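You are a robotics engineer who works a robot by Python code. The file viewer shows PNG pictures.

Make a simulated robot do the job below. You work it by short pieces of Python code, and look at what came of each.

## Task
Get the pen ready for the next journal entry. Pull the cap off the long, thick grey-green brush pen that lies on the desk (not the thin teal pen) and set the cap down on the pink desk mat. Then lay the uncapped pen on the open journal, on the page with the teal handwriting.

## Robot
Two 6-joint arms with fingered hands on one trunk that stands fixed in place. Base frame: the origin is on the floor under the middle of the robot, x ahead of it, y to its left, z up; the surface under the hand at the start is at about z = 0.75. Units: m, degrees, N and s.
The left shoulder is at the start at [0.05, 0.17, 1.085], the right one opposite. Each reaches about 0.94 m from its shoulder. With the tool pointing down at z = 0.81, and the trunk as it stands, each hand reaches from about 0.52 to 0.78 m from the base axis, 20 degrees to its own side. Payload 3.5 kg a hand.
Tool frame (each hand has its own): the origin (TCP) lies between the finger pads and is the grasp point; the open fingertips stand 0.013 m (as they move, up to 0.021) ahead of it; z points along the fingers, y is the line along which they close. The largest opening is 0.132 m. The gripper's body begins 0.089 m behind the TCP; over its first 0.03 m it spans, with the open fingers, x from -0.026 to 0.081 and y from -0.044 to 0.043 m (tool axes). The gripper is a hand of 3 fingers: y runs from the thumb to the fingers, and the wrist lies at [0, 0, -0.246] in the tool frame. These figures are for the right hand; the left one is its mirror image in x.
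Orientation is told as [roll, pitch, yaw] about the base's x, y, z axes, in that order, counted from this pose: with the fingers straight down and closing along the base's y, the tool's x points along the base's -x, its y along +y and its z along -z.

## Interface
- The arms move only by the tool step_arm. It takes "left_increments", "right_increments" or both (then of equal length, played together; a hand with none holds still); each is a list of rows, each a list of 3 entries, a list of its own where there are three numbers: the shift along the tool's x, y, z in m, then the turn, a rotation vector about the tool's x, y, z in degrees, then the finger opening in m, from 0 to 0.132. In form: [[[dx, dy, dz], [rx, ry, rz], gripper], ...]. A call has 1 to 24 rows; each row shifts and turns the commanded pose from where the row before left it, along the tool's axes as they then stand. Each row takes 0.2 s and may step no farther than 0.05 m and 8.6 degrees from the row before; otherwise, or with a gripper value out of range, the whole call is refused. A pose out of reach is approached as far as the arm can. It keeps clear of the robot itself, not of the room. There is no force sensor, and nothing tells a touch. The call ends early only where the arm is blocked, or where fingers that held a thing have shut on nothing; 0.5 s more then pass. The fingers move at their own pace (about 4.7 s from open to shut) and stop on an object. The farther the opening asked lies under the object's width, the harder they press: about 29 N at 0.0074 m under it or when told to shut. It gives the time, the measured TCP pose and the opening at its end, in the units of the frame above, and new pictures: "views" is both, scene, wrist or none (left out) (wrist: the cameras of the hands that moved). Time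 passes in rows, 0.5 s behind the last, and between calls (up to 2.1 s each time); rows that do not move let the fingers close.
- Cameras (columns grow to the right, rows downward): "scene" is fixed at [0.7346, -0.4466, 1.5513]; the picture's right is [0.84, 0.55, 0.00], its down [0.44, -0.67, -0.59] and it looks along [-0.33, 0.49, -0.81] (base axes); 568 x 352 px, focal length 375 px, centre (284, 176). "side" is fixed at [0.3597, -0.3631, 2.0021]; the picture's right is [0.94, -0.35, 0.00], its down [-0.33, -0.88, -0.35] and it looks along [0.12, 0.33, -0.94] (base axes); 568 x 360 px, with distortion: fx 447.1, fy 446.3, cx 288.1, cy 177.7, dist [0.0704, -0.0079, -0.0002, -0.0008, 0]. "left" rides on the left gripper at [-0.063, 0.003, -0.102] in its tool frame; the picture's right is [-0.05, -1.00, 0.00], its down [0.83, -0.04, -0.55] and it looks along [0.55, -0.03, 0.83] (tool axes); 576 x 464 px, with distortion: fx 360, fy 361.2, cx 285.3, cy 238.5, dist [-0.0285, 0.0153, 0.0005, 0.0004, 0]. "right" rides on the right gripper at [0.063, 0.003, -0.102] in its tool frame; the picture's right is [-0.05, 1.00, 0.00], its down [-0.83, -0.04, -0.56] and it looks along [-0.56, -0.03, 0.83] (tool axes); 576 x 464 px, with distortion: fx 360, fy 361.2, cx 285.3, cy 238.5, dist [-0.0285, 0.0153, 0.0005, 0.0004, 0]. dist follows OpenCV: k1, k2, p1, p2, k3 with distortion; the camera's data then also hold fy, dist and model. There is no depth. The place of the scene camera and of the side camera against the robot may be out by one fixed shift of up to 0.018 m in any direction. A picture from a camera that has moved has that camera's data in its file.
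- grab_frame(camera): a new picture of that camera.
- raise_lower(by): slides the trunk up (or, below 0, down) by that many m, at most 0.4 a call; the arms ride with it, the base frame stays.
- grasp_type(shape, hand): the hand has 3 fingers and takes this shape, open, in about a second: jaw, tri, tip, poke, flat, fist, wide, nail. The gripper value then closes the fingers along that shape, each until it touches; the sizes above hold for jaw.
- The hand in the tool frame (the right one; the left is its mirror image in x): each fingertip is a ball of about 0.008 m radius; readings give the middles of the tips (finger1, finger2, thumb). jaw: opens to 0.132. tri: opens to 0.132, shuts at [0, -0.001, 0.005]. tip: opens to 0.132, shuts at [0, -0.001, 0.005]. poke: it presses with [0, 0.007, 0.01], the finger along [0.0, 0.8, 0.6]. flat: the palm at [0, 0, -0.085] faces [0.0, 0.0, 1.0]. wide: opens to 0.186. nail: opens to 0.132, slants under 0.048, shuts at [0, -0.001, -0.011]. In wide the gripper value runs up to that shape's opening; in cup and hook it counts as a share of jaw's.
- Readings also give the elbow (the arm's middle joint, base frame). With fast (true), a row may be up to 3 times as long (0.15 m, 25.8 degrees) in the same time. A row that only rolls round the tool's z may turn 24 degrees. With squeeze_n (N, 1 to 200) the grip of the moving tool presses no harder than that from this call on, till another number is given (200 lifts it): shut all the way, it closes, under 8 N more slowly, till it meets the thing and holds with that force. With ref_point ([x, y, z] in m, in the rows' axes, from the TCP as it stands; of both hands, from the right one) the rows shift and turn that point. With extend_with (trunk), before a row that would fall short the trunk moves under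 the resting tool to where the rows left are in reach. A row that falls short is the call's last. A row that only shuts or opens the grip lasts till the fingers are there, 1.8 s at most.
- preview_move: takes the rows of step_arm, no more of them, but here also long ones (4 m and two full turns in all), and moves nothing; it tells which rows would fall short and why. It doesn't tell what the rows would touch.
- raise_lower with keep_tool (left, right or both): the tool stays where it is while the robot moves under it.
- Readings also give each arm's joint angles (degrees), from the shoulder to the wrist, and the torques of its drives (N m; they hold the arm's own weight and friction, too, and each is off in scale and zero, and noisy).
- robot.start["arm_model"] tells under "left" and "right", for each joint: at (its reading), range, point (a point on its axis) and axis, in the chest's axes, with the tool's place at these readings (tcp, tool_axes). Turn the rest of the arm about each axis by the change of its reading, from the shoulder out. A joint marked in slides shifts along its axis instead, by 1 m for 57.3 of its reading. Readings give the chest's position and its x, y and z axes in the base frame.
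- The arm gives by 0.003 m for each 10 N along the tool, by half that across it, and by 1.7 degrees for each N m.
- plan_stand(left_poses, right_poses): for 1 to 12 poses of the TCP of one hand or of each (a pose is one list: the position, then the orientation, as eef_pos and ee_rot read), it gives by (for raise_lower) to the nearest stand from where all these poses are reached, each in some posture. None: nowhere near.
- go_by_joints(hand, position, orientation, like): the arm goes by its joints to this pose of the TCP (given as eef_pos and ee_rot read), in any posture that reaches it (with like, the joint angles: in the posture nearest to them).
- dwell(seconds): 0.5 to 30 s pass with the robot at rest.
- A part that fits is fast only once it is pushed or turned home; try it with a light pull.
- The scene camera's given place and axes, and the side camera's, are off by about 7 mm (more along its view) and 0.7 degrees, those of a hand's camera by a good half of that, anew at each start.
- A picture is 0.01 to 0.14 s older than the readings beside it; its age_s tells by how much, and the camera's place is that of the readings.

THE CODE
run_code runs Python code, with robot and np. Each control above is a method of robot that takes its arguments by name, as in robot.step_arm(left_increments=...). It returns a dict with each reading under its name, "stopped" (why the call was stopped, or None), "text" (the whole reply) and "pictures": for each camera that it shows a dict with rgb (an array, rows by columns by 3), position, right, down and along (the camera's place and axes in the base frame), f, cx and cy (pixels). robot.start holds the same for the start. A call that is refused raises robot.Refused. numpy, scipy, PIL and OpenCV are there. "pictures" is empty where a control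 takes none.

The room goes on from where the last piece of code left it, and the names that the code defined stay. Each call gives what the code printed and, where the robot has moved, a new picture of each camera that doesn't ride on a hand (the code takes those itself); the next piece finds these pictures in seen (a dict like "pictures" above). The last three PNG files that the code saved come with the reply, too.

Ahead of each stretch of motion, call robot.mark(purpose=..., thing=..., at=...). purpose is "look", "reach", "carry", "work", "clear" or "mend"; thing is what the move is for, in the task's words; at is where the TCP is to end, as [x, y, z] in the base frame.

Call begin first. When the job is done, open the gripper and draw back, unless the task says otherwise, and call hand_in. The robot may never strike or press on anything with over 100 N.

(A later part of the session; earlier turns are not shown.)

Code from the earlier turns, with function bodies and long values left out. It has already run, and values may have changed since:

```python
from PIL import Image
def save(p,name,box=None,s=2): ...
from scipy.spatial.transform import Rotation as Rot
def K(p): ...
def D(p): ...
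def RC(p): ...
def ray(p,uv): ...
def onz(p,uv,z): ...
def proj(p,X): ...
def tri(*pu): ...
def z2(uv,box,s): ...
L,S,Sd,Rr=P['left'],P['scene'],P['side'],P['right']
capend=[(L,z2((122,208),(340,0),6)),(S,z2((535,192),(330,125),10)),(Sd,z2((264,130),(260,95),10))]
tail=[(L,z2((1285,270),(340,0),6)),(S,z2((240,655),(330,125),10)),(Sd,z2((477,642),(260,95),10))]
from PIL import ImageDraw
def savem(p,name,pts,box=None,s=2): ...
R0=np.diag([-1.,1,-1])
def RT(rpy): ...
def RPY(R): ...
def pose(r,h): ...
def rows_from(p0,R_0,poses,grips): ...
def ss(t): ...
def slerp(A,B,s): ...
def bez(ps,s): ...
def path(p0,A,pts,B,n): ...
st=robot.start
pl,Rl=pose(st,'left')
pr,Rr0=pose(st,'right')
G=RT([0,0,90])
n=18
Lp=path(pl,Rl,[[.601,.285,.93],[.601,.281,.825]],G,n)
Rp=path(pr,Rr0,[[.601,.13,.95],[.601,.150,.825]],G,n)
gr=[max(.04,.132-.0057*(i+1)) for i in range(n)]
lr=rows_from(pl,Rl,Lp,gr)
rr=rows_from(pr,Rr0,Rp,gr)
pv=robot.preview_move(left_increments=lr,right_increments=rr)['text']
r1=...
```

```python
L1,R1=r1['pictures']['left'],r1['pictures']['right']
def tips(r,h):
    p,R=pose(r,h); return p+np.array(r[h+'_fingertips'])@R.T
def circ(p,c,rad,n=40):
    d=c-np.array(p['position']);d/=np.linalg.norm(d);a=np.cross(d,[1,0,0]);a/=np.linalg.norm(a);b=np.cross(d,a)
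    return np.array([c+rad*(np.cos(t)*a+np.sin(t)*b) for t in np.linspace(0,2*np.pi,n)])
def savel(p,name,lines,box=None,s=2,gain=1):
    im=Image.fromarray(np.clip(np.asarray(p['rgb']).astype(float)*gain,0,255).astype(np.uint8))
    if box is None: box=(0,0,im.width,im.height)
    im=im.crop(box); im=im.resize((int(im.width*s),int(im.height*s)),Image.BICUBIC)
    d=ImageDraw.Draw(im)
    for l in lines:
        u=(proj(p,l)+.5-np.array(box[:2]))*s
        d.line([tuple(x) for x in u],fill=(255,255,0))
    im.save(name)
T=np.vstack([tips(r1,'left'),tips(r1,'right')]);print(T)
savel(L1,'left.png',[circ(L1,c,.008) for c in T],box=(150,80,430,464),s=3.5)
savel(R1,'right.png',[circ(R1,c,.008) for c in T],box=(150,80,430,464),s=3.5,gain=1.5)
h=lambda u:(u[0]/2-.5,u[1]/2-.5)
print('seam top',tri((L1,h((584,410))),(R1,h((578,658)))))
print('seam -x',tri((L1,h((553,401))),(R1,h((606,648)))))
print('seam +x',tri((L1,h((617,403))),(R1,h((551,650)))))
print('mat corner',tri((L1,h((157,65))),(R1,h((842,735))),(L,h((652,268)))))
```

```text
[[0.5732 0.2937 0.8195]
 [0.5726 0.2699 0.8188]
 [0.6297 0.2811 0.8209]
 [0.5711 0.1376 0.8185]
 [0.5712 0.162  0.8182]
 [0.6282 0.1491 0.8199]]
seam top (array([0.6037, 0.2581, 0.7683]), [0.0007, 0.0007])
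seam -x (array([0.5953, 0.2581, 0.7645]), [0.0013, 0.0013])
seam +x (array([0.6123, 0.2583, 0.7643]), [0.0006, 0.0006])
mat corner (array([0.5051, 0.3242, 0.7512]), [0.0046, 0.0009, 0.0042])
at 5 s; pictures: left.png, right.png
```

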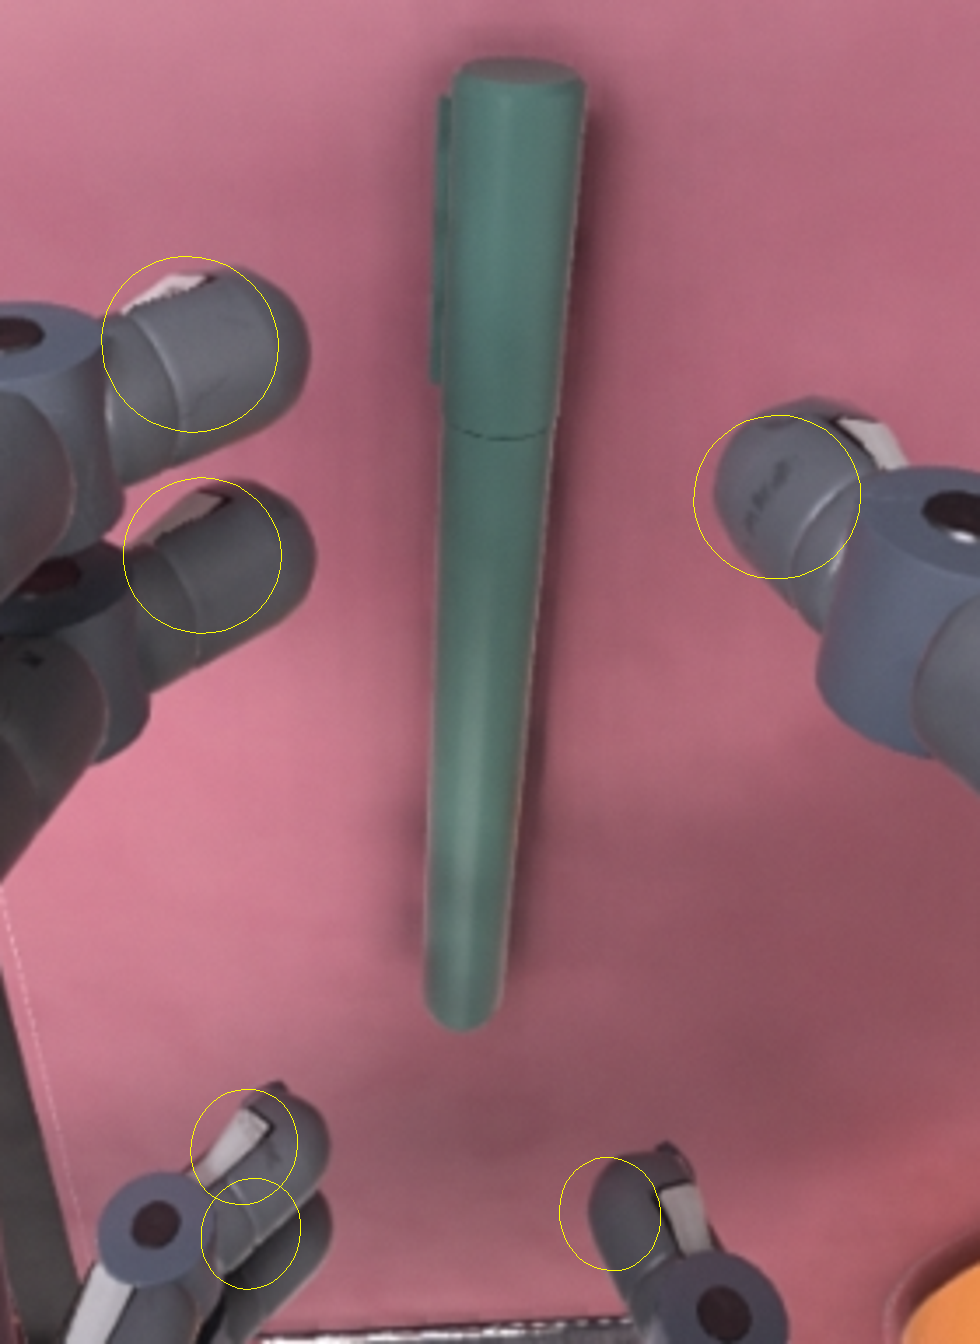

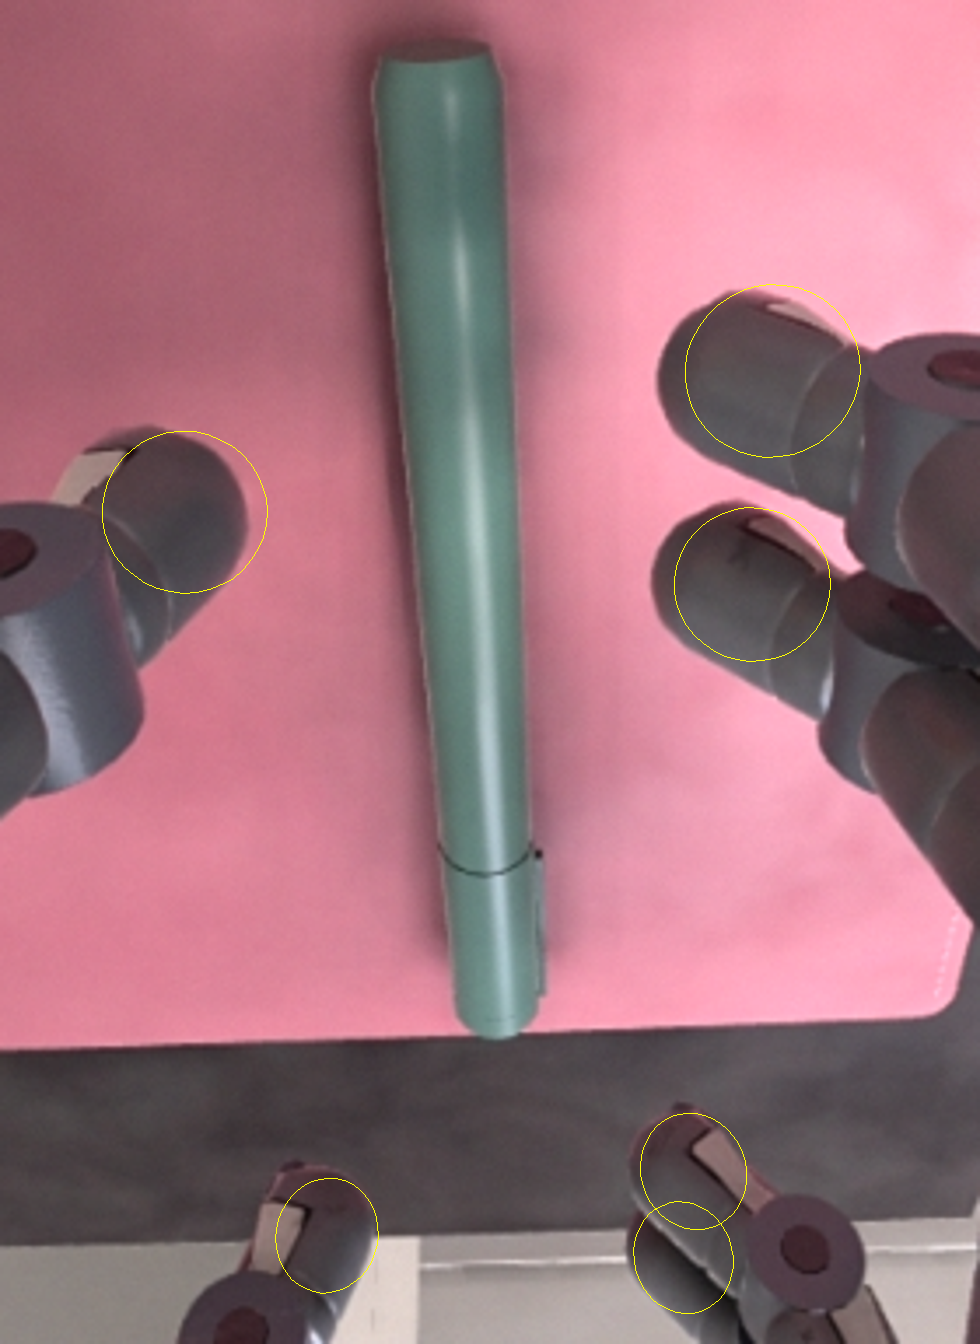

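```python
from scipy.ndimage import map_coordinates, gaussian_filter1d
from scipy.optimize import least_squares
def avg(c,n=5):
    ps=[robot.grab_frame(camera=c)['pictures'][c] for _ in range(n)]
    p=dict(ps[0]);p['rgb']=np.mean([np.asarray(q['rgb'],float) for q in ps],0);return p
L1,R1=avg('left'),avg('right')
def edge(ch,u,d,w=4,sign=0):
    t=np.arange(-w,w+.01,.1);d=np.array(d,float);d/=np.linalg.norm(d)
    v=map_coordinates(ch,[u[1]+t*d[1],u[0]+t*d[0]],order=1,mode='nearest')
    g=gaussian_filter1d(v,6,order=1,mode='nearest'); g=np.abs(g) if sign==0 else g*sign
    return np.array(u)+d*t[np.argmax(g)]
def red(p): return np.asarray(p['rgb'],float)[...,0]
zz=lambda u:np.array(z2(u,(150,80),3.5))
# tip silhouettes: (camera, tip index, centre, radius, angle range)
tipobs=[('L1',0,(222,348),88,(-50,60)),('L1',1,(237,558),79,(-45,55)),('L1',2,(797,485),83,(150,230)),('L1',3,(277,1145),54,(-55,40)),('L1',5,(641,1208),54,(165,245)),
('R1',3,(745,378),87,(125,225)),('R1',4,(730,581),79,(130,225)),('R1',5,(165,512),83,(-55,35)),('R1',0,(682,1167),54,(150,235)),('R1',2,(318,1225),54,(-65,10))]
C={'L1':L1,'R1':R1,'L0':L}
obs=[]
for c,i,ce,ra,(a0,a1) in tipobs:
    for a in np.radians(np.linspace(a0,a1,7)):
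        d=np.array([np.cos(a),np.sin(a)]);obs.append((c,'tip',i,edge(red(C[c]),zz(np.array(ce)+ra*d),d,3,1)))
def lineobs(c,kind,idx,a,b,d,n=8,w=3,sign=1):
    for s in np.linspace(0,1,n): obs.append((c,kind,idx,edge(red(C[c]),np.array(a)*(1-s)+np.array(b)*s,d,w,sign)))
def rg(p):
    a=np.asarray(p['rgb'],float);return (a[...,0]-a[...,1])/(a[...,0]+a[...,1]+1)
def penobs(c,a,b,d,n=8):
    for s in np.linspace(0,1,n): obs.append((c,'pen',0,edge(red(C[c]),np.array(a)*(1-s)+np.array(b)*s,d,2.5,1)))
penobs('L1',zz((443,450)),zz((425,950)),(-1,0));penobs('L1',zz((556,450)),zz((507,950)),(1,0))
penobs('R1',zz((376,130)),zz((436,820)),(-1,0));penobs('R1',zz((505,130)),zz((531,820)),(1,0))
z6=lambda u:np.array(z2(u,(340,0),6))
penobs('L0',z6((500,167)),z6((1200,210)),(0,-1));penobs('L0',z6((500,286)),z6((1190,322)),(0,1))
for u in [(470,434),(498,438),(525,436)]: obs.append(('L1','seam',0,zz(u)))
for u in [(455,866),(486,874),(515,864)]: obs.append(('R1','seam',0,zz(u)))
for u in [(447,195),(441,240)]: obs.append(('L0','seam',0,z6(u)))
# mat edges: +y edge and -x edge
lineobs('L1','my',0,h((220,59)),h((1100,106)),(0,1));lineobs('R1','my',0,h((230,761)),h((520,754)),(0,-1),5);lineobs('R1','my',0,h((640,749)),h((810,742)),(0,-1),4)
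lineobs('L0','my',0,h((672,10)),h((649,240)),(1,0))
lineobs('L1','mx',0,h((153,110)),h((213,380)),(1,0),5);lineobs('L1','mx',0,h((297,720)),h((335,890)),(1,0),4)
lineobs('R1','mx',0,h((1025,10)),h((938,370)),(-1,0));lineobs('L0','mx',0,h((680,273)),h((1130,297)),(0,-1))
def corr(p,e):
    q=dict(p);M=RC(p);q['position']=np.array(p['position'])+M@e[:3]
    M2=M@Rot.from_rotvec(e[3:6]).as_matrix();q['right'],q['down'],q['along']=M2.T;return q
def res(x,verbose=False):
    cs={'L1':corr(L1,x[:6]),'L0':corr(L,x[:6]),'R1':corr(R1,x[6:12])}
    px,sl,zm,rad,ys,my,mys,mx,mxs=x[12:21]
    A=np.array([px,ys,zm+rad]);ax=np.array([sl,1,0]);ax/=np.linalg.norm(ax);out=[]
    for c,k,i,u in obs:
        o,d=ray(cs[c],u)
        if k=='tip': X=T[i];e=np.linalg.norm(np.cross(X-o,d))-x[21]
        elif k=='pen':
            n=np.cross(d,ax);n/=np.linalg.norm(n);e=abs((A-o)@n)-rad;X=o+d*(A[2]-o[2])/d[2]
        elif k=='seam':
            a=d-(d@ax)*ax;b=(o-A)-((o-A)@ax)*ax
            t=(-a@b-np.sqrt(max((a@b)**2-(a@a)*(b@b-rad**2),0)))/(a@a);X=o+d*t;e=((X-A)@ax)*np.linalg.norm(a)*1.5
        else:
            X=o+d*(zm-o[2])/d[2]
            e=(X[1]-my-mys*(X[0]-.6))*abs(d[2]) if k=='my' else (X[0]-mx-mxs*(X[1]-.2))
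        out.append(e/np.linalg.norm(X-o)*360/.7)
    if verbose: print(np.round(np.array(out)*.7,1))
    pri=np.r_[x[:3]/.003,x[3:6]/.006,x[6:9]/.003,x[9:12]/.006,(x[21]-.008)/.0003]
    return np.r_[out,pri]
x0=np.r_[np.zeros(12),.601,0,.752,.008,.256,.327,0,.5,0,.008]
f=least_squares(res,x0,loss='soft_l1',x_scale=.001);res(f.x,True)
sd=np.sqrt(np.diag(np.linalg.inv(f.jac.T@f.jac)))
print(f.x[:6],f.x[6:12]);print('px,sl,zm,rad,ys,my,mys,mx,mxs,rt',f.x[12:],sd[12:])
eL,eR=f.x[:6],f.x[6:12];zc=f.x[14]+f.x[15]
print('cap end',onz(corr(L1,eL),zz((520,69)),zc),'tail',onz(corr(R1,eR),zz((437,50)),zc))
print('clip',tri((corr(L1,eL),zz((440,97))),(corr(R1,eR),zz((547,995)))),tri((corr(L1,eL),zz((430,383))),(corr(R1,eR),zz((543,856)))))
```

```text
[-0.4 -0.3 -0.2 -0.2 -0.3  0.1  0.3 -0.6 -0.4  0.2  0.5  1.   1.   1.5 -0.7 -0.1  0.3  0.5  1.   1.6  2.2 14.4 12.8 10.6  8.1  5.2  2.1 -1.3  1.3
  0.6 -0.2 -0.9 -1.4 -1.9 -2.   0.3  0.3 -0.3 -0.  -0.2 -0.4 -0.3 -0.1 -0.3 -0.6 -0.6 -0.8 -0.7 -0.3  0.9  0.1 -0.5 -0.7 -0.8 -0.4  0.1 -3.1 -0.4
  2.2  4.3  6.3  8.2  9.8 -4.  -3.2 -2.6 -1.3 -0.3  1.1  2.2 -0.  -0.3 -0.3 -0.4 -0.4 -0.4 -0.  -0.3  0.5  0.4  0.1 -0.2 -0.4 -0.3 -0.7 -1.   0.7
  0.4  0.3  0.1  0.  -0.  -0.4 -0.3 -0.1  0.1  0.   0.2  0.5  0.6  0.5  0.4  0.2  0.2  0.1 -0.2 -0.4 -0.6 -0.7 -0.6 -0.   0.   0.1 -0.  -0.  -0.1
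 -0.2 -0.2  0.1  0.3 -0.   0.3 -0.1  0.1 -0.5 -0.6 -0.3 -0.3 -0.  -0.   0.2  0.1  0.4  0.2 -0.9 -0.7 -0.4 -0.4  0.  -0.   0.2  0.5  0.6  0.  -0.2
  0.   0.1 -0.   0.1  0.  -0.1  0.2  0.2 -0.  -0.3 -0.6 -1.4 -2.  -2.8 -3.4  1.8  1.4  1.1  0.6  0.3 -0.2 -0.7 -1.1 -0.2  0.1  0.1  0.3  0.1  0.
  0.2  0.2]
[ 0.0005  0.0003 -0.0045 -0.0003 -0.0252  0.0044] [ 0.0004 -0.0039 -0.0033 -0.0285  0.0138  0.0113]
px,sl,zm,rad,ys,my,mys,mx,mxs,rt [ 0.6003  0.0087  0.7568  0.0078  0.26    0.3319 -0.0118  0.501   0.0105  0.0079] [0.0002 0.0021 0.0005 0.0001 0.0002 0.0003 0.0031 0.0004 0.0028 0.0001]
cap end [0.6012 0.3086 0.7646] tail [0.5992 0.1184 0.7646]
clip (array([0.5904, 0.3052, 0.7663]), [0.0008, 0.0008]) (array([0.59  , 0.2645, 0.7648]), [0.0005, 0.0005])
at 5 s; pictures: none, as the robot has not moved
```

```python
obs=[(c,k,(4 if (c,k,i)==('L1','tip',3) else 1 if (c,k,i)==('R1','tip',0) else i),u) for c,k,i,u in obs]
f=least_squares(res,x0,loss='soft_l1',x_scale=.001);res(f.x,True)
sd=np.sqrt(np.diag(np.linalg.inv(f.jac.T@f.jac)))
print(f.x[:6],f.x[6:12]);print('px,sl,zm,rad,ys,my,mys,mx,mxs,rt',f.x[12:],sd[12:])
eL,eR=f.x[:6],f.x[6:12];zc=f.x[14]+f.x[15]
print('cap end',onz(corr(L1,eL),zz((520,69)),zc),'tail',onz(corr(R1,eR),zz((437,50)),zc))
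print('clip',tri((corr(L1,eL),zz((440,97))),(corr(R1,eR),zz((547,995)))),tri((corr(L1,eL),zz((430,383))),(corr(R1,eR),zz((543,856)))))
print('L0 ends',onz(corr(L,eL),capend[0][1],zc),onz(corr(L,eL),tail[0][1],zc))
```

```text
[-1.8 -0.9 -0.2  0.2  0.2  0.5  0.3 -0.1  0.3  0.9  0.9  0.9  0.4  0.2 -0.6  0.2  0.6  0.8  1.1  1.6  1.9 -0.7 -0.1  0.   0.2  0.2  0.2 -0.3 -0.8
 -0.5 -0.4 -0.2  0.2  0.6  1.   0.4  0.8  0.2  0.3 -0.2 -0.8 -1.4 -1.4 -0.8 -0.4  0.1  0.2  0.3  0.6  0.7  0.3 -0.1 -0.2 -0.3 -0.1 -0.  -0.4 -0.3
 -0.4 -1.1 -1.6 -1.9 -2.3  0.3  0.  -0.6 -0.6 -0.9 -0.7 -0.7  0.1 -0.2 -0.3 -0.5 -0.6 -0.7 -0.4 -0.8  0.   0.  -0.3 -0.4 -0.5 -0.3 -0.6 -0.8  0.2
  0.1  0.1 -0.  -0.1  0.  -0.3 -0.   0.1  0.1 -0.1 -0.   0.1  0.1 -0.1 -0.3 -0.1 -0.1 -0.1 -0.3 -0.4 -0.6 -0.7 -0.5  0.1  0.1  0.1 -0.  -0.1 -0.2
 -0.4 -0.4 -0.4 -0.1 -0.1  2.2  1.4  1.  -0.9 -1.   0.1  0.   0.3  0.2  0.4  0.3  0.5  0.2 -1.4 -1.3 -1.1 -1.1 -0.8 -0.9 -0.6 -0.3 -0.2 -0.1 -0.3
 -0.1  0.  -0.1  0.   0.  -0.1 -0.1  0.  -0.  -0.1 -0.2 -0.2 -0.6 -1.2 -1.8  0.5  0.3  0.3  0.1  0.2 -0.  -0.1 -0.2 -0.2  0.1  0.2  0.3  0.2  0.1
  0.2  0.2]
[-0.0003  0.0009 -0.0007  0.0068 -0.019   0.0052] [ 0.0016 -0.0021  0.0007 -0.0117  0.004   0.0113]
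px,sl,zm,rad,ys,my,mys,mx,mxs,rt [ 0.601   0.01    0.7528  0.0079  0.2584  0.3303 -0.0086  0.5013  0.0097  0.0084] [0.0002 0.0021 0.0005 0.0001 0.0003 0.0002 0.0027 0.0004 0.0021 0.0001]
cap end [0.6015 0.3071 0.7607] tail [0.5996 0.1197 0.7607]
clip (array([0.5913, 0.3036, 0.7622]), [0.0002, 0.0002]) (array([0.5908, 0.2632, 0.7615]), [0.0001, 0.0001])
L0 ends [0.6014 0.3058 0.7607] [0.6002 0.122  0.7607]
at 5 s; pictures: none, as the robot has not moved
```

```python
G=RT([0,0,89.5])
def move(r,tg,n,grips,**kw):
    a={}
    for hd,(pts,B) in tg.items():
        p,R=pose(r,hd);g=grips[hd]
        a[hd+'_increments']=rows_from(p,R,path(p,R,pts,R if B is None else B,n),g if np.ndim(g) else [g]*n)
    pv=robot.preview_move(**a)['text']
    if not pv.startswith('every row'): print(pv);return None
    q=robot.step_arm(**a,**kw);print(q['stopped']);print(q['text']);return q
robot.mark(purpose='reach',thing='grey-green brush pen (barrel with the right hand, cap with the left)',at=[.5995,.158,.7675])
r2=move(r1,{'left':([[.600,.283,.7675]],G),'right':([[.5995,.158,.7675]],G)},7,{'left':.033,'right':.031},views='wrist')
if r2:
    L2,R2=avg('left'),avg('right');save(L2,'left.png');save(R2,'right.png')
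```

```text
None
clock: 6.4
left_eef_pos: [0.6003, 0.2832, 0.7677]
left_ee_rot: [0.1, 0.1, 89.5]
left_finger_gap: 0.034
left_shape: jaw
left_fingertips: [[-0.0121, 0.0245, 0.0052], [0.0119, 0.0241, 0.0049], [-0.0006, -0.0247, 0.004]]
left_joint angles: [11.5, 83.0, 0.0, 8.3, 0.0, -83.1, 168.0]
left_joint torques: [-0.31, 12.25, 0.53, -3.77, 0.0, 0.15, 0.18]
left_elbow: [0.5024, 0.2625, 1.0316]
right_eef_pos: [0.6014, 0.1573, 0.7683]
right_ee_rot: [0.1, 0.2, 89.9]
right_finger_gap: 0.03
right_shape: jaw
right_fingertips: [[0.012, 0.0234, 0.0049], [-0.0116, 0.0231, 0.005], [0.0002, -0.0251, 0.0042]]
right_joint angles: [-30.7, 83.8, 0.0, 12.8, -0.1, -83.9, -149.2]
right_joint torques: [-1.74, 15.02, -0.87, -3.35, 0.23, -0.03, 0.25]
right_elbow: [0.5175, 0.1064, 1.027]
left joints allow a turn about the tool's z of: [340.0, 0.0]
right joints allow a turn about the tool's z of: [320.0, -20.0]
trunk travel left (down, up): [-0.57, 0.14]
chest position: [0.0017, -0.0001, 1.0843]
chest axes: [[1.0, 0.0, -0.0011], [0.0, 1.0, -0.0006], [0.0011, 0.0006, 1.0]]
at 6 s; pictures: scene, side, left.png, right.png
```

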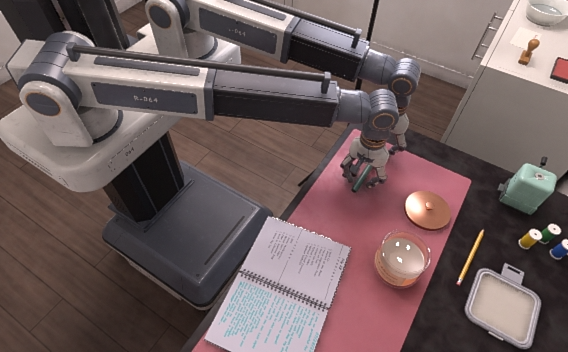

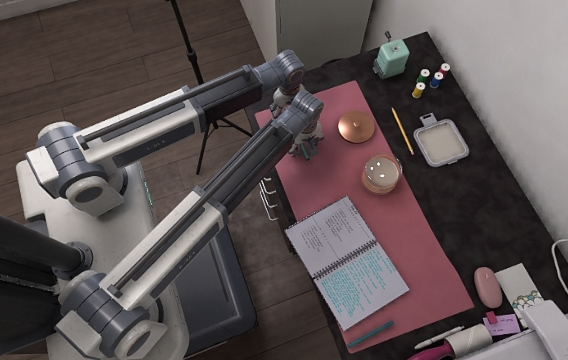

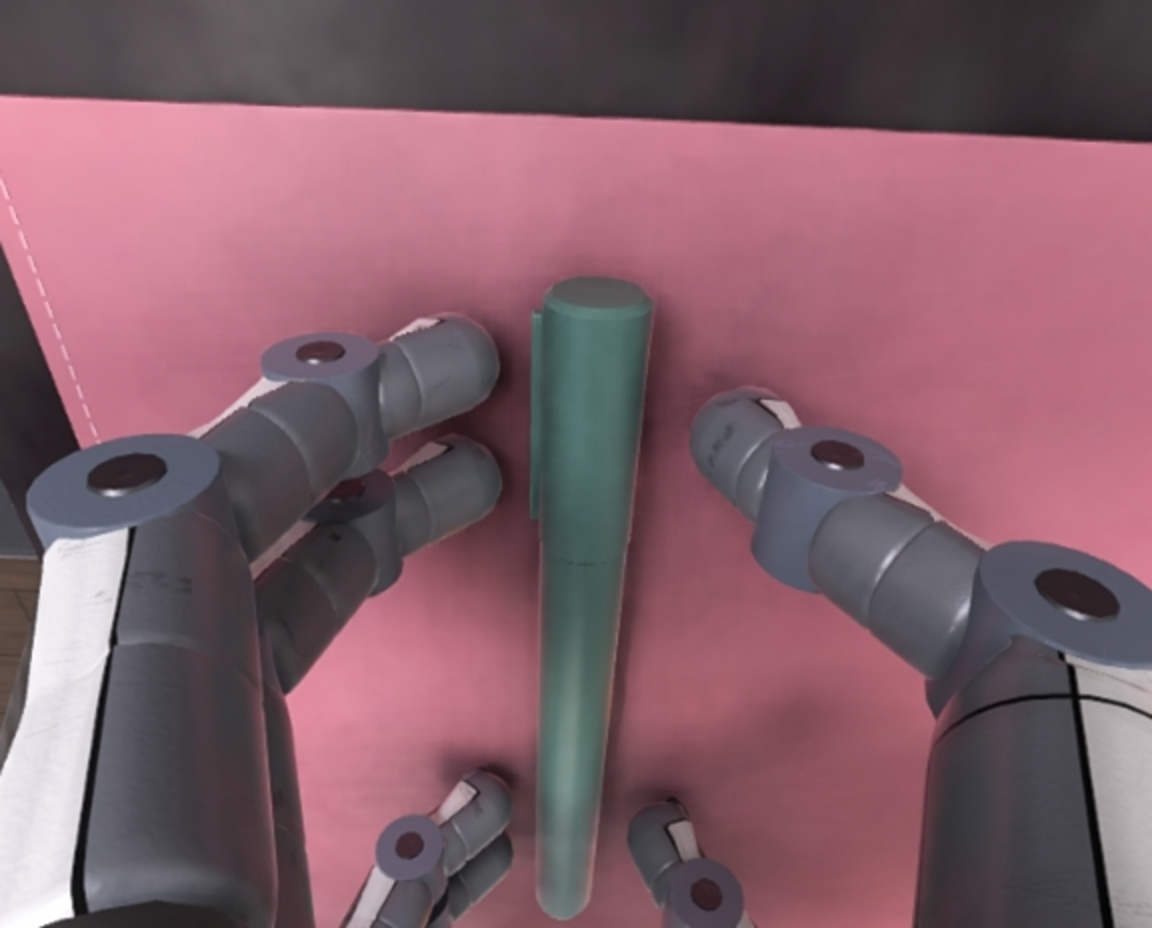

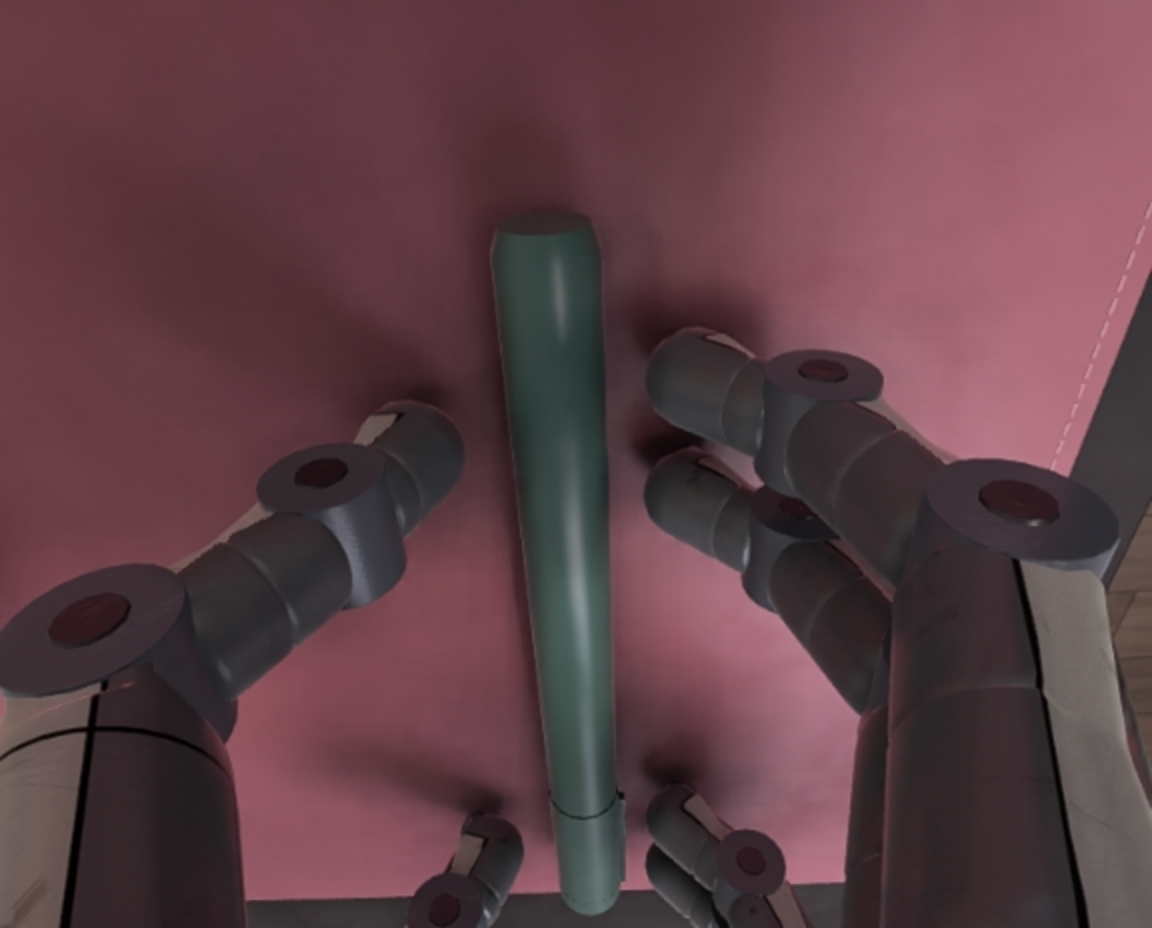

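```python
Lc,Rc=corr(L2,eL),corr(R2,eR)
T2=np.vstack([tips(r2,'left'),tips(r2,'right')]);print(T2)
print('seam top',tri((Lc,h((583,564))),(Rc,h((583,818)))))
print('clip near seam',tri((Lc,h((531,519))),(Rc,h((623,798)))),'clip end',tri((Lc,h((534,317))),(Rc,h((626,882)))))
print('L f2',tri((Lc,h((456,479))),(Rc,h((677,817)))),'L th',tri((Lc,h((738,436))),(Rc,h((492,848)))))
print('R f2',tri((Lc,h((482,804))),(Rc,h((689,493)))),'R th',tri((Lc,h((659,834))),(Rc,h((416,450)))))
def ring(c,rad): return np.array([np.array(c)+rad*np.array([np.cos(t),0,np.sin(t)]) for t in np.linspace(0,2*np.pi,40)])
rings=[ring([.601,.2584,.7607],.0079),ring([.6015,.3071,.7607],.007),ring([.5996,.1197,.7607],.0068)]
savel(Lc,'left.png',[circ(Lc,c,.0084) for c in T2]+rings,box=(180,120,400,464),s=3.5)
savel(Rc,'right.png',[circ(Rc,c,.0084) for c in T2]+rings,box=(180,90,400,464),s=3.5,gain=1.5)
```

```text
[[0.5759 0.2955 0.7625]
 [0.5761 0.2715 0.7629]
 [0.625  0.2836 0.7637]
 [0.578  0.1453 0.7635]
 [0.5783 0.1689 0.7633]
 [0.6265 0.157  0.7641]]
seam top (array([0.6009, 0.2585, 0.7691]), [0.0006, 0.0006])
clip near seam (array([0.5908, 0.2629, 0.7617]), [0.0005, 0.0005]) clip end (array([0.5911, 0.3033, 0.7629]), [0.0001, 0.0001])
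L f2 (array([0.577 , 0.2719, 0.7623]), [0.0003, 0.0003]) L th (array([0.627 , 0.2826, 0.7623]), [0.0005, 0.0005])
R f2 (array([0.577 , 0.1686, 0.7607]), [0.0001, 0.0001]) R th (array([0.625 , 0.1562, 0.7603]), [0.0002, 0.0002])
at 6 s; pictures: left.png, right.png
```

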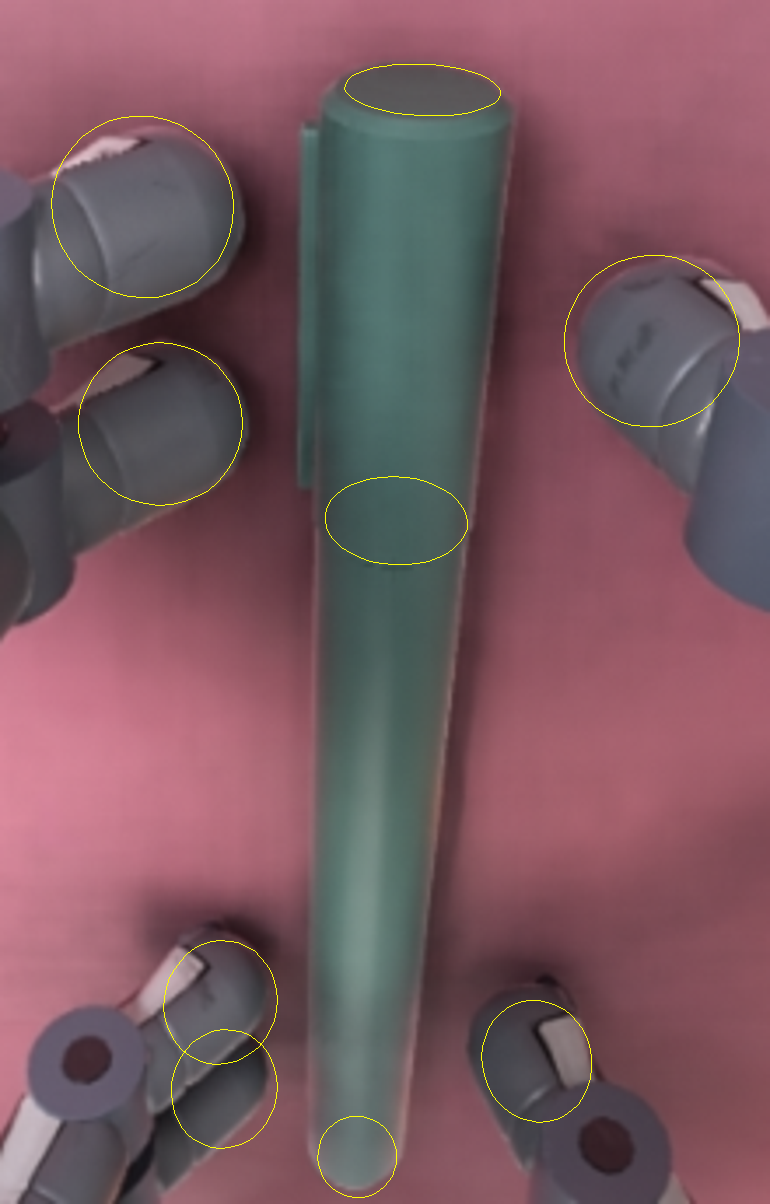

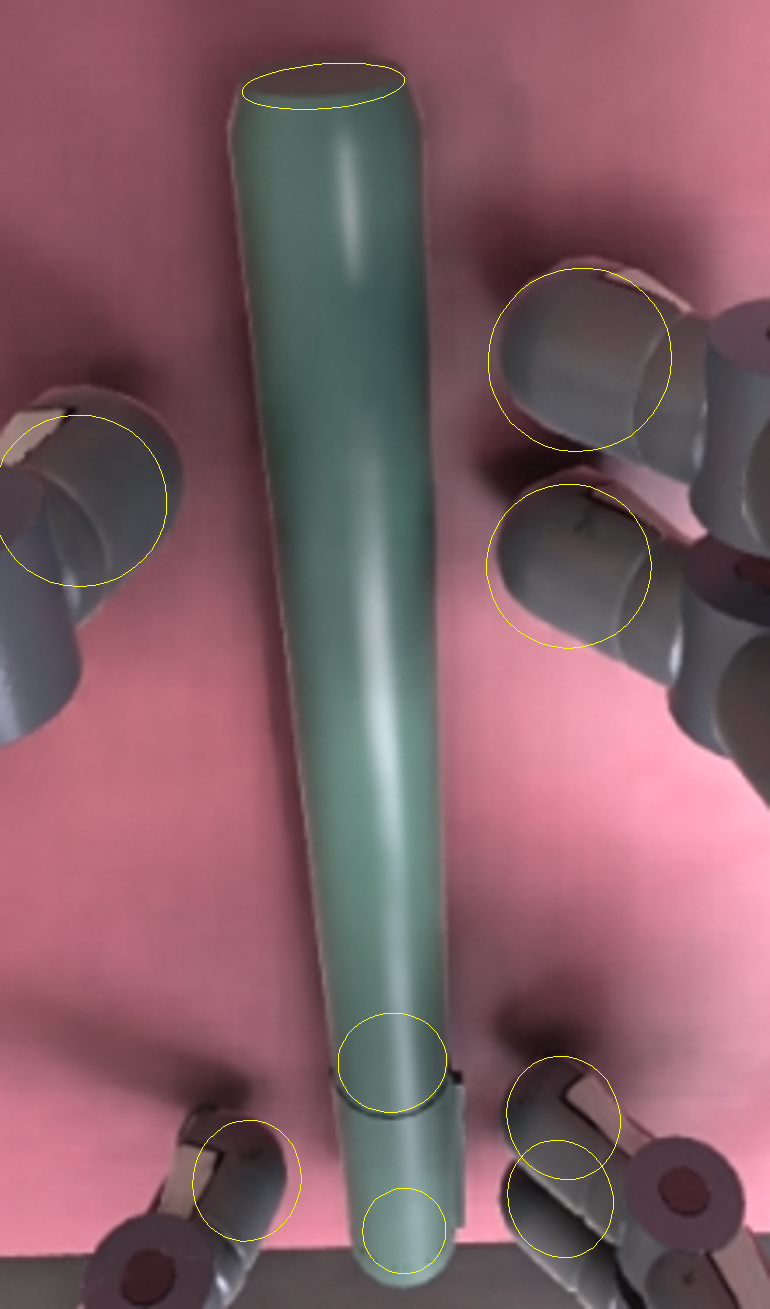

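```python
Z=[0,0,0]
r3=robot.step_arm(left_increments=[[[0,.0004,.0015],Z,.033],[Z,Z,0],[Z,Z,0]],right_increments=[[[0,0,.0012],Z,0],[Z,Z,0],[Z,Z,0]],squeeze_n=20,views='wrist')
print(r3['stopped']);print(r3['text'])
L3,R3=avg('left',3),avg('right',3);save(L3,'left.png');save(R3,'right.png')
```

```text
None
clock: 8.1
left_eef_pos: [0.6007, 0.2814, 0.767]
left_ee_rot: [0.1, 0.1, 89.5]
left_finger_gap: 0.0172
left_shape: jaw
left_fingertips: [[-0.0116, 0.0164, 0.0048], [0.0114, 0.0158, 0.0055], [-0.0001, -0.015, 0.0025]]
left_joint angles: [11.4, 82.9, 0.0, 8.4, 0.0, -82.9, 168.1]
left_joint torques: [-0.09, 12.71, 0.36, -2.6, 0.01, -0.04, 0.17]
left_elbow: [0.5032, 0.2609, 1.0291]
right_eef_pos: [0.6, 0.1579, 0.7673]
right_ee_rot: [0.1, 0.1, 89.9]
right_finger_gap: 0.0132
right_shape: jaw
right_fingertips: [[0.0119, 0.0134, 0.0049], [-0.0125, 0.0137, 0.0054], [0.0, -0.0132, 0.0028]]
right_joint angles: [-30.8, 83.8, 0.0, 12.8, -0.1, -83.9, -149.1]
right_joint torques: [-1.55, 15.15, -0.86, -3.41, 0.18, -0.08, 0.22]
right_elbow: [0.5149, 0.1039, 1.0235]
left joints allow a turn about the tool's z of: [340.0, 0.0]
right joints allow a turn about the tool's z of: [320.0, -20.0]
trunk travel left (down, up): [-0.57, 0.14]
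chest position: [0.0016, -0.0001, 1.0843]
chest axes: [[1.0, 0.0, -0.001], [0.0, 1.0, -0.0006], [0.001, 0.0006, 1.0]]
at 8 s; pictures: scene, side, left.png, right.png
```

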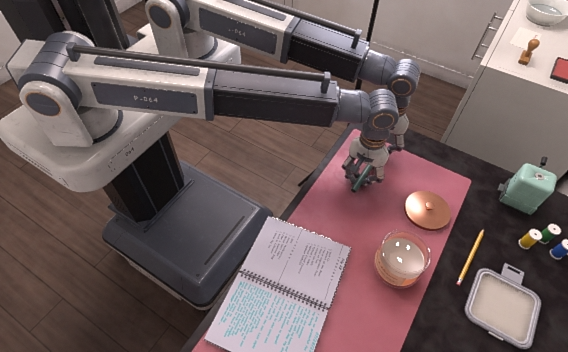

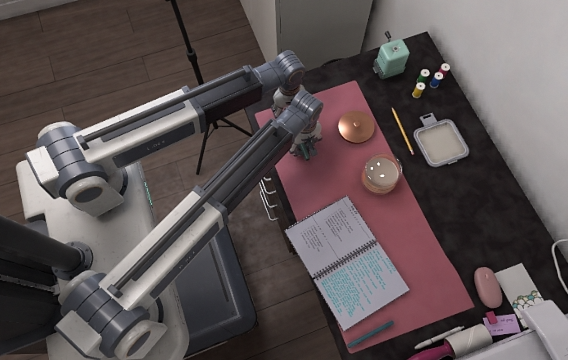

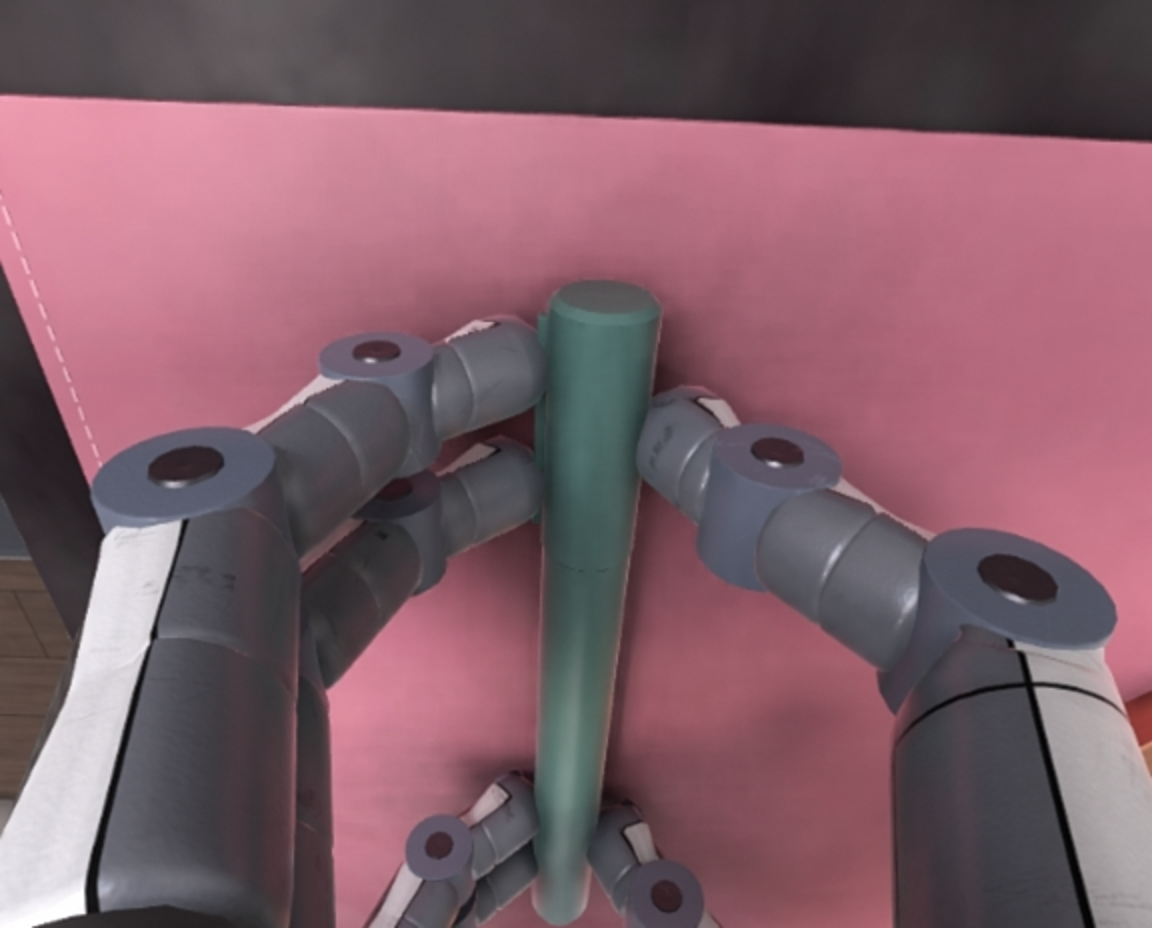

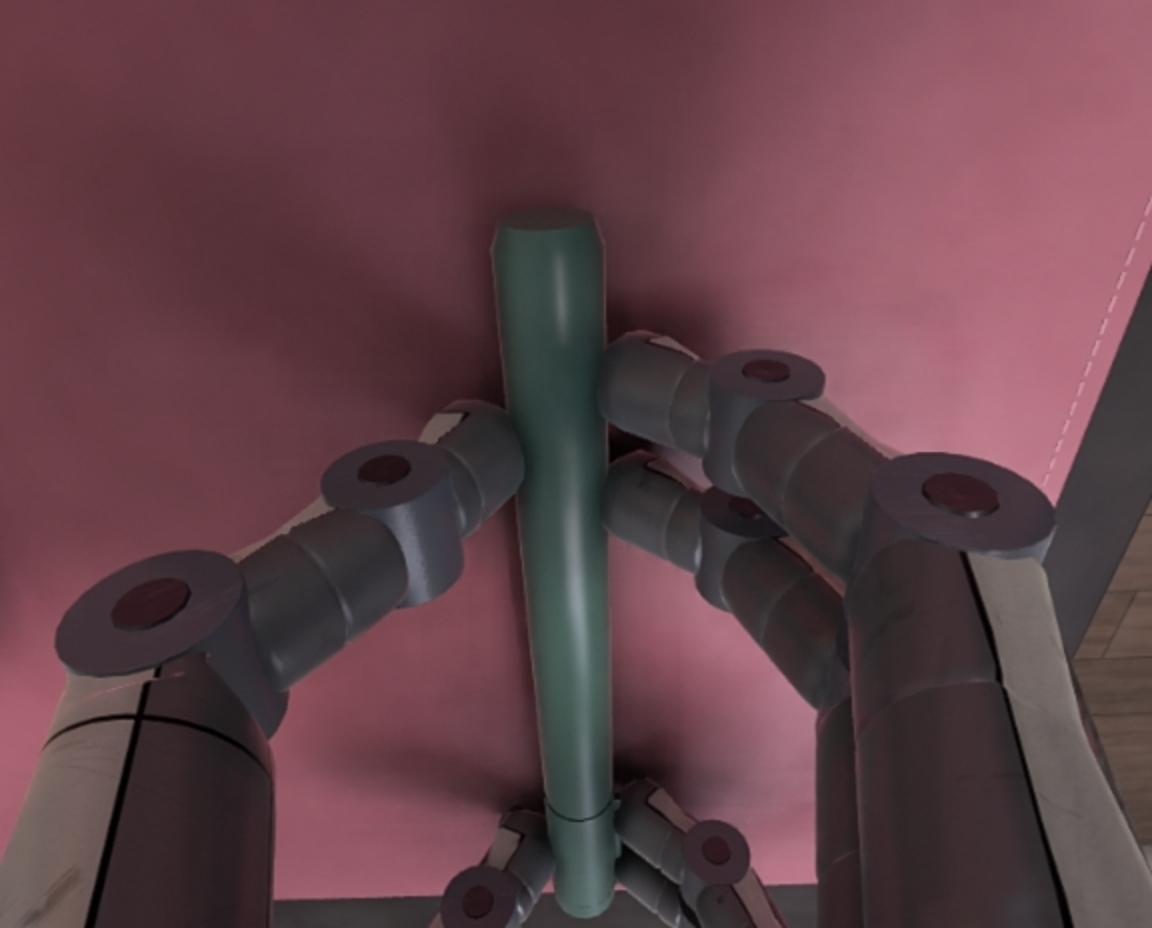

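```python
robot.mark(purpose='work',thing='cap of the grey-green brush pen (pull it off)',at=[.599,.095,.782])
up=[.003,.005,.005,.002]
pull=[.002,.003,.004,.005,.007,.010,.012,.012,.008]
lr=[[[0,0,-u],Z,0] for u in up]+[[Z,Z,0] for _ in pull]
rr=[[[0,0,-u],Z,0] for u in up]+[[[d,.007*d,0],Z,0] for d in pull]
r4=robot.step_arm(left_increments=lr,right_increments=rr,views='wrist')
print(r4['stopped']);print(r4['text'])
L4,R4=avg('left',3),avg('right',3);save(L4,'left.png');save(R4,'right.png')
```

```text
stopped in row 7 (right hand): the held thing left the tool; the commanded pose is now the measured one
clock: 10.2
left_eef_pos: [0.5989, 0.2838, 0.7827]
left_ee_rot: [0.1, 0.1, 89.5]
left_finger_gap: 0.0
left_shape: jaw
left_fingertips: [[-0.0117, 0.0031, 0.0033], [0.0124, 0.0021, 0.0039], [-0.0003, -0.0024, 0.0029]]
left_joint angles: [11.6, 84.5, 0.0, 8.2, 0.0, -84.5, 167.9]
left_joint torques: [-0.12, 12.04, 0.38, -1.46, -0.06, -0.01, 0.23]
left_elbow: [0.504, 0.2625, 1.0404]
right_eef_pos: [0.6016, 0.154, 0.781]
right_ee_rot: [0.1, 0.1, 89.9]
right_finger_gap: 0.0
right_shape: jaw
right_fingertips: [[0.0123, 0.0035, 0.0036], [-0.0122, 0.003, 0.0045], [0.0004, -0.0026, 0.0022]]
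right_joint angles: [-30.5, 85.1, 0.0, 12.7, -0.1, -85.2, -149.4]
right_joint torques: [-1.61, 15.29, -0.92, -2.57, 0.19, -0.09, 0.23]
right_elbow: [0.5131, 0.1028, 1.036]
left joints allow a turn about the tool's z of: [340.0, 0.0]
right joints allow a turn about the tool's z of: [320.0, -20.0]
trunk travel left (down, up): [-0.57, 0.14]
chest position: [0.0016, -0.0001, 1.0843]
chest axes: [[1.0, 0.0, -0.001], [0.0, 1.0, -0.0005], [0.001, 0.0005, 1.0]]
stopped in row 7 (right hand): the held thing left the tool; the commanded pose is now the measured one
at 10 s; pictures: scene, side, left.png, right.png
```

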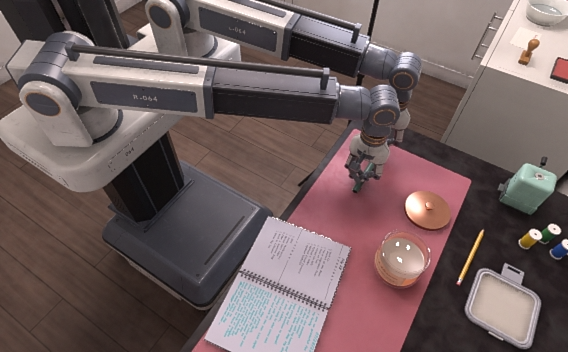

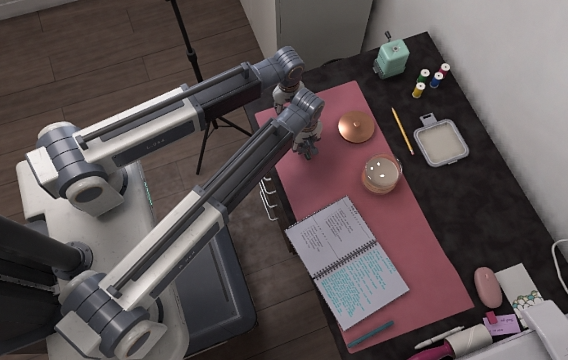

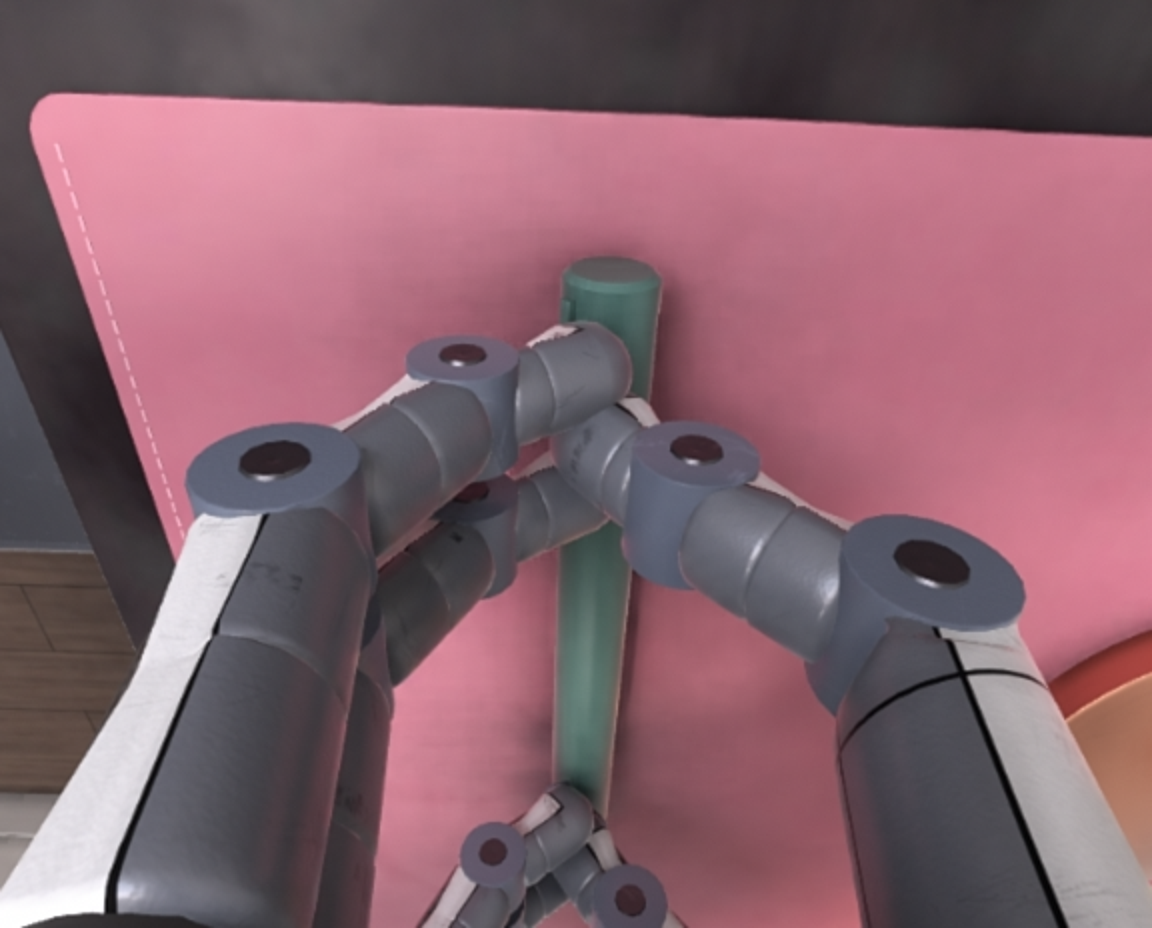

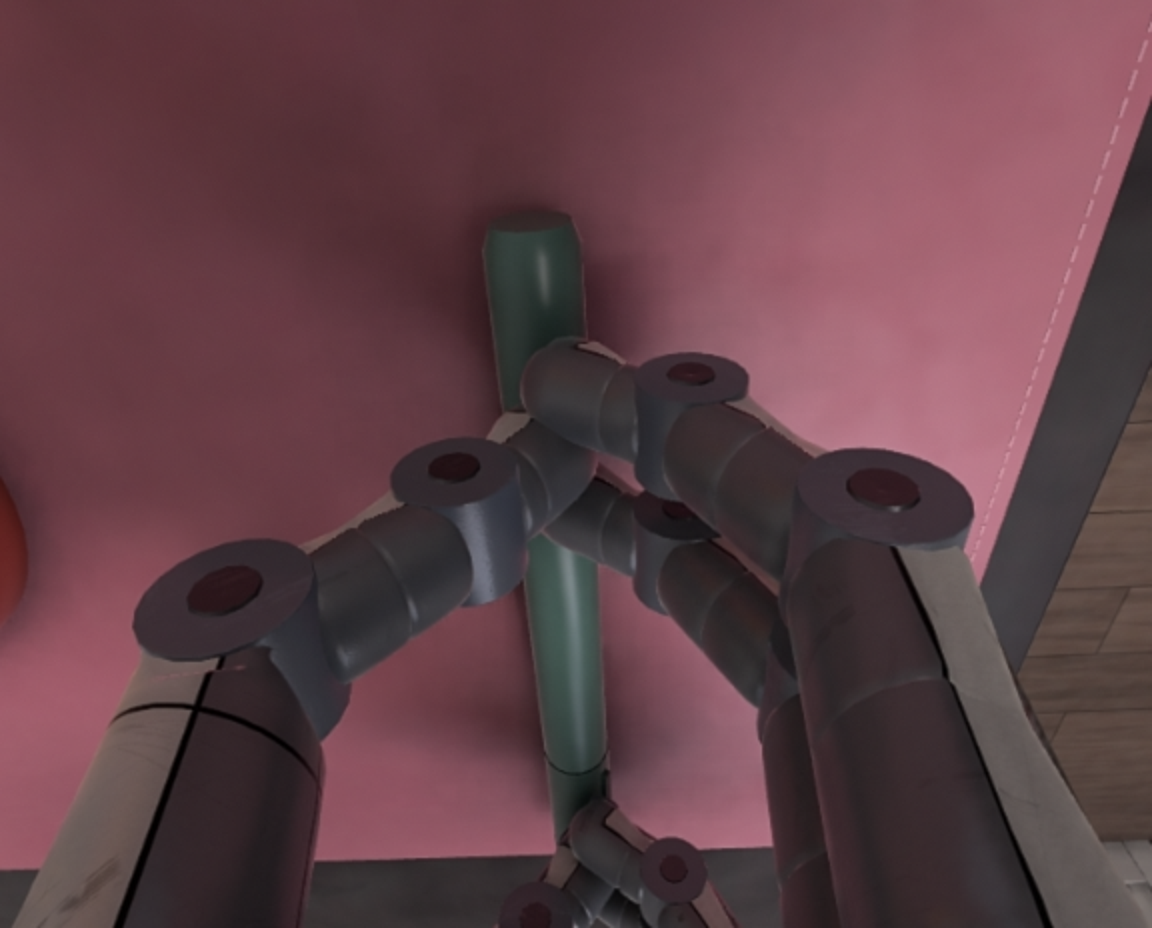

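```python
for nm,(l,r_,ul,ur,us) in {'before':(L2,R2,(599,292),(546,223),(583,818)),'held':(L3,R3,(606,297),(548,218),(581,820)),'now':(L4,R4,(612,270),(532,221),(577,773))}.items():
    print(nm,onz(corr(l,eL),h(ul),.761),onz(corr(r_,eR),h(ur),.761),onz(corr(r_,eR),h(us),.769))
def pair(a,b,box,s,name,gain=1.6):
    ims=[Image.fromarray(np.clip(np.asarray(p['rgb'])*gain,0,255).astype(np.uint8)).crop(box) for p in (a,b)]
    ims=[i.resize((i.width*s,i.height*s),Image.BICUBIC) for i in ims]
    o=Image.new('RGB',(ims[0].width,ims[0].height*2));o.paste(ims[0],(0,0));o.paste(ims[1],(0,ims[0].height));o.save(name)
pair(R2,R3,(150,150,430,290),5,'a.png',1.9)
pair(L2,L3,(190,370,380,464),7,'b.png',1.3)
pair(R2,R3,(200,370,390,464),7,'c.png',1.6)
```

```text
before [0.6011 0.307  0.761 ] [0.5993 0.1188 0.761 ] [0.6015 0.2588 0.769 ]
held [0.6032 0.3065 0.761 ] [0.5977 0.1201 0.761 ] [0.6008 0.261  0.769 ]
now [0.6031 0.3068 0.761 ] [0.6027 0.12   0.761 ] [0.6035 0.2594 0.769 ]
at 10 s; pictures: a.png, b.png, c.png
```

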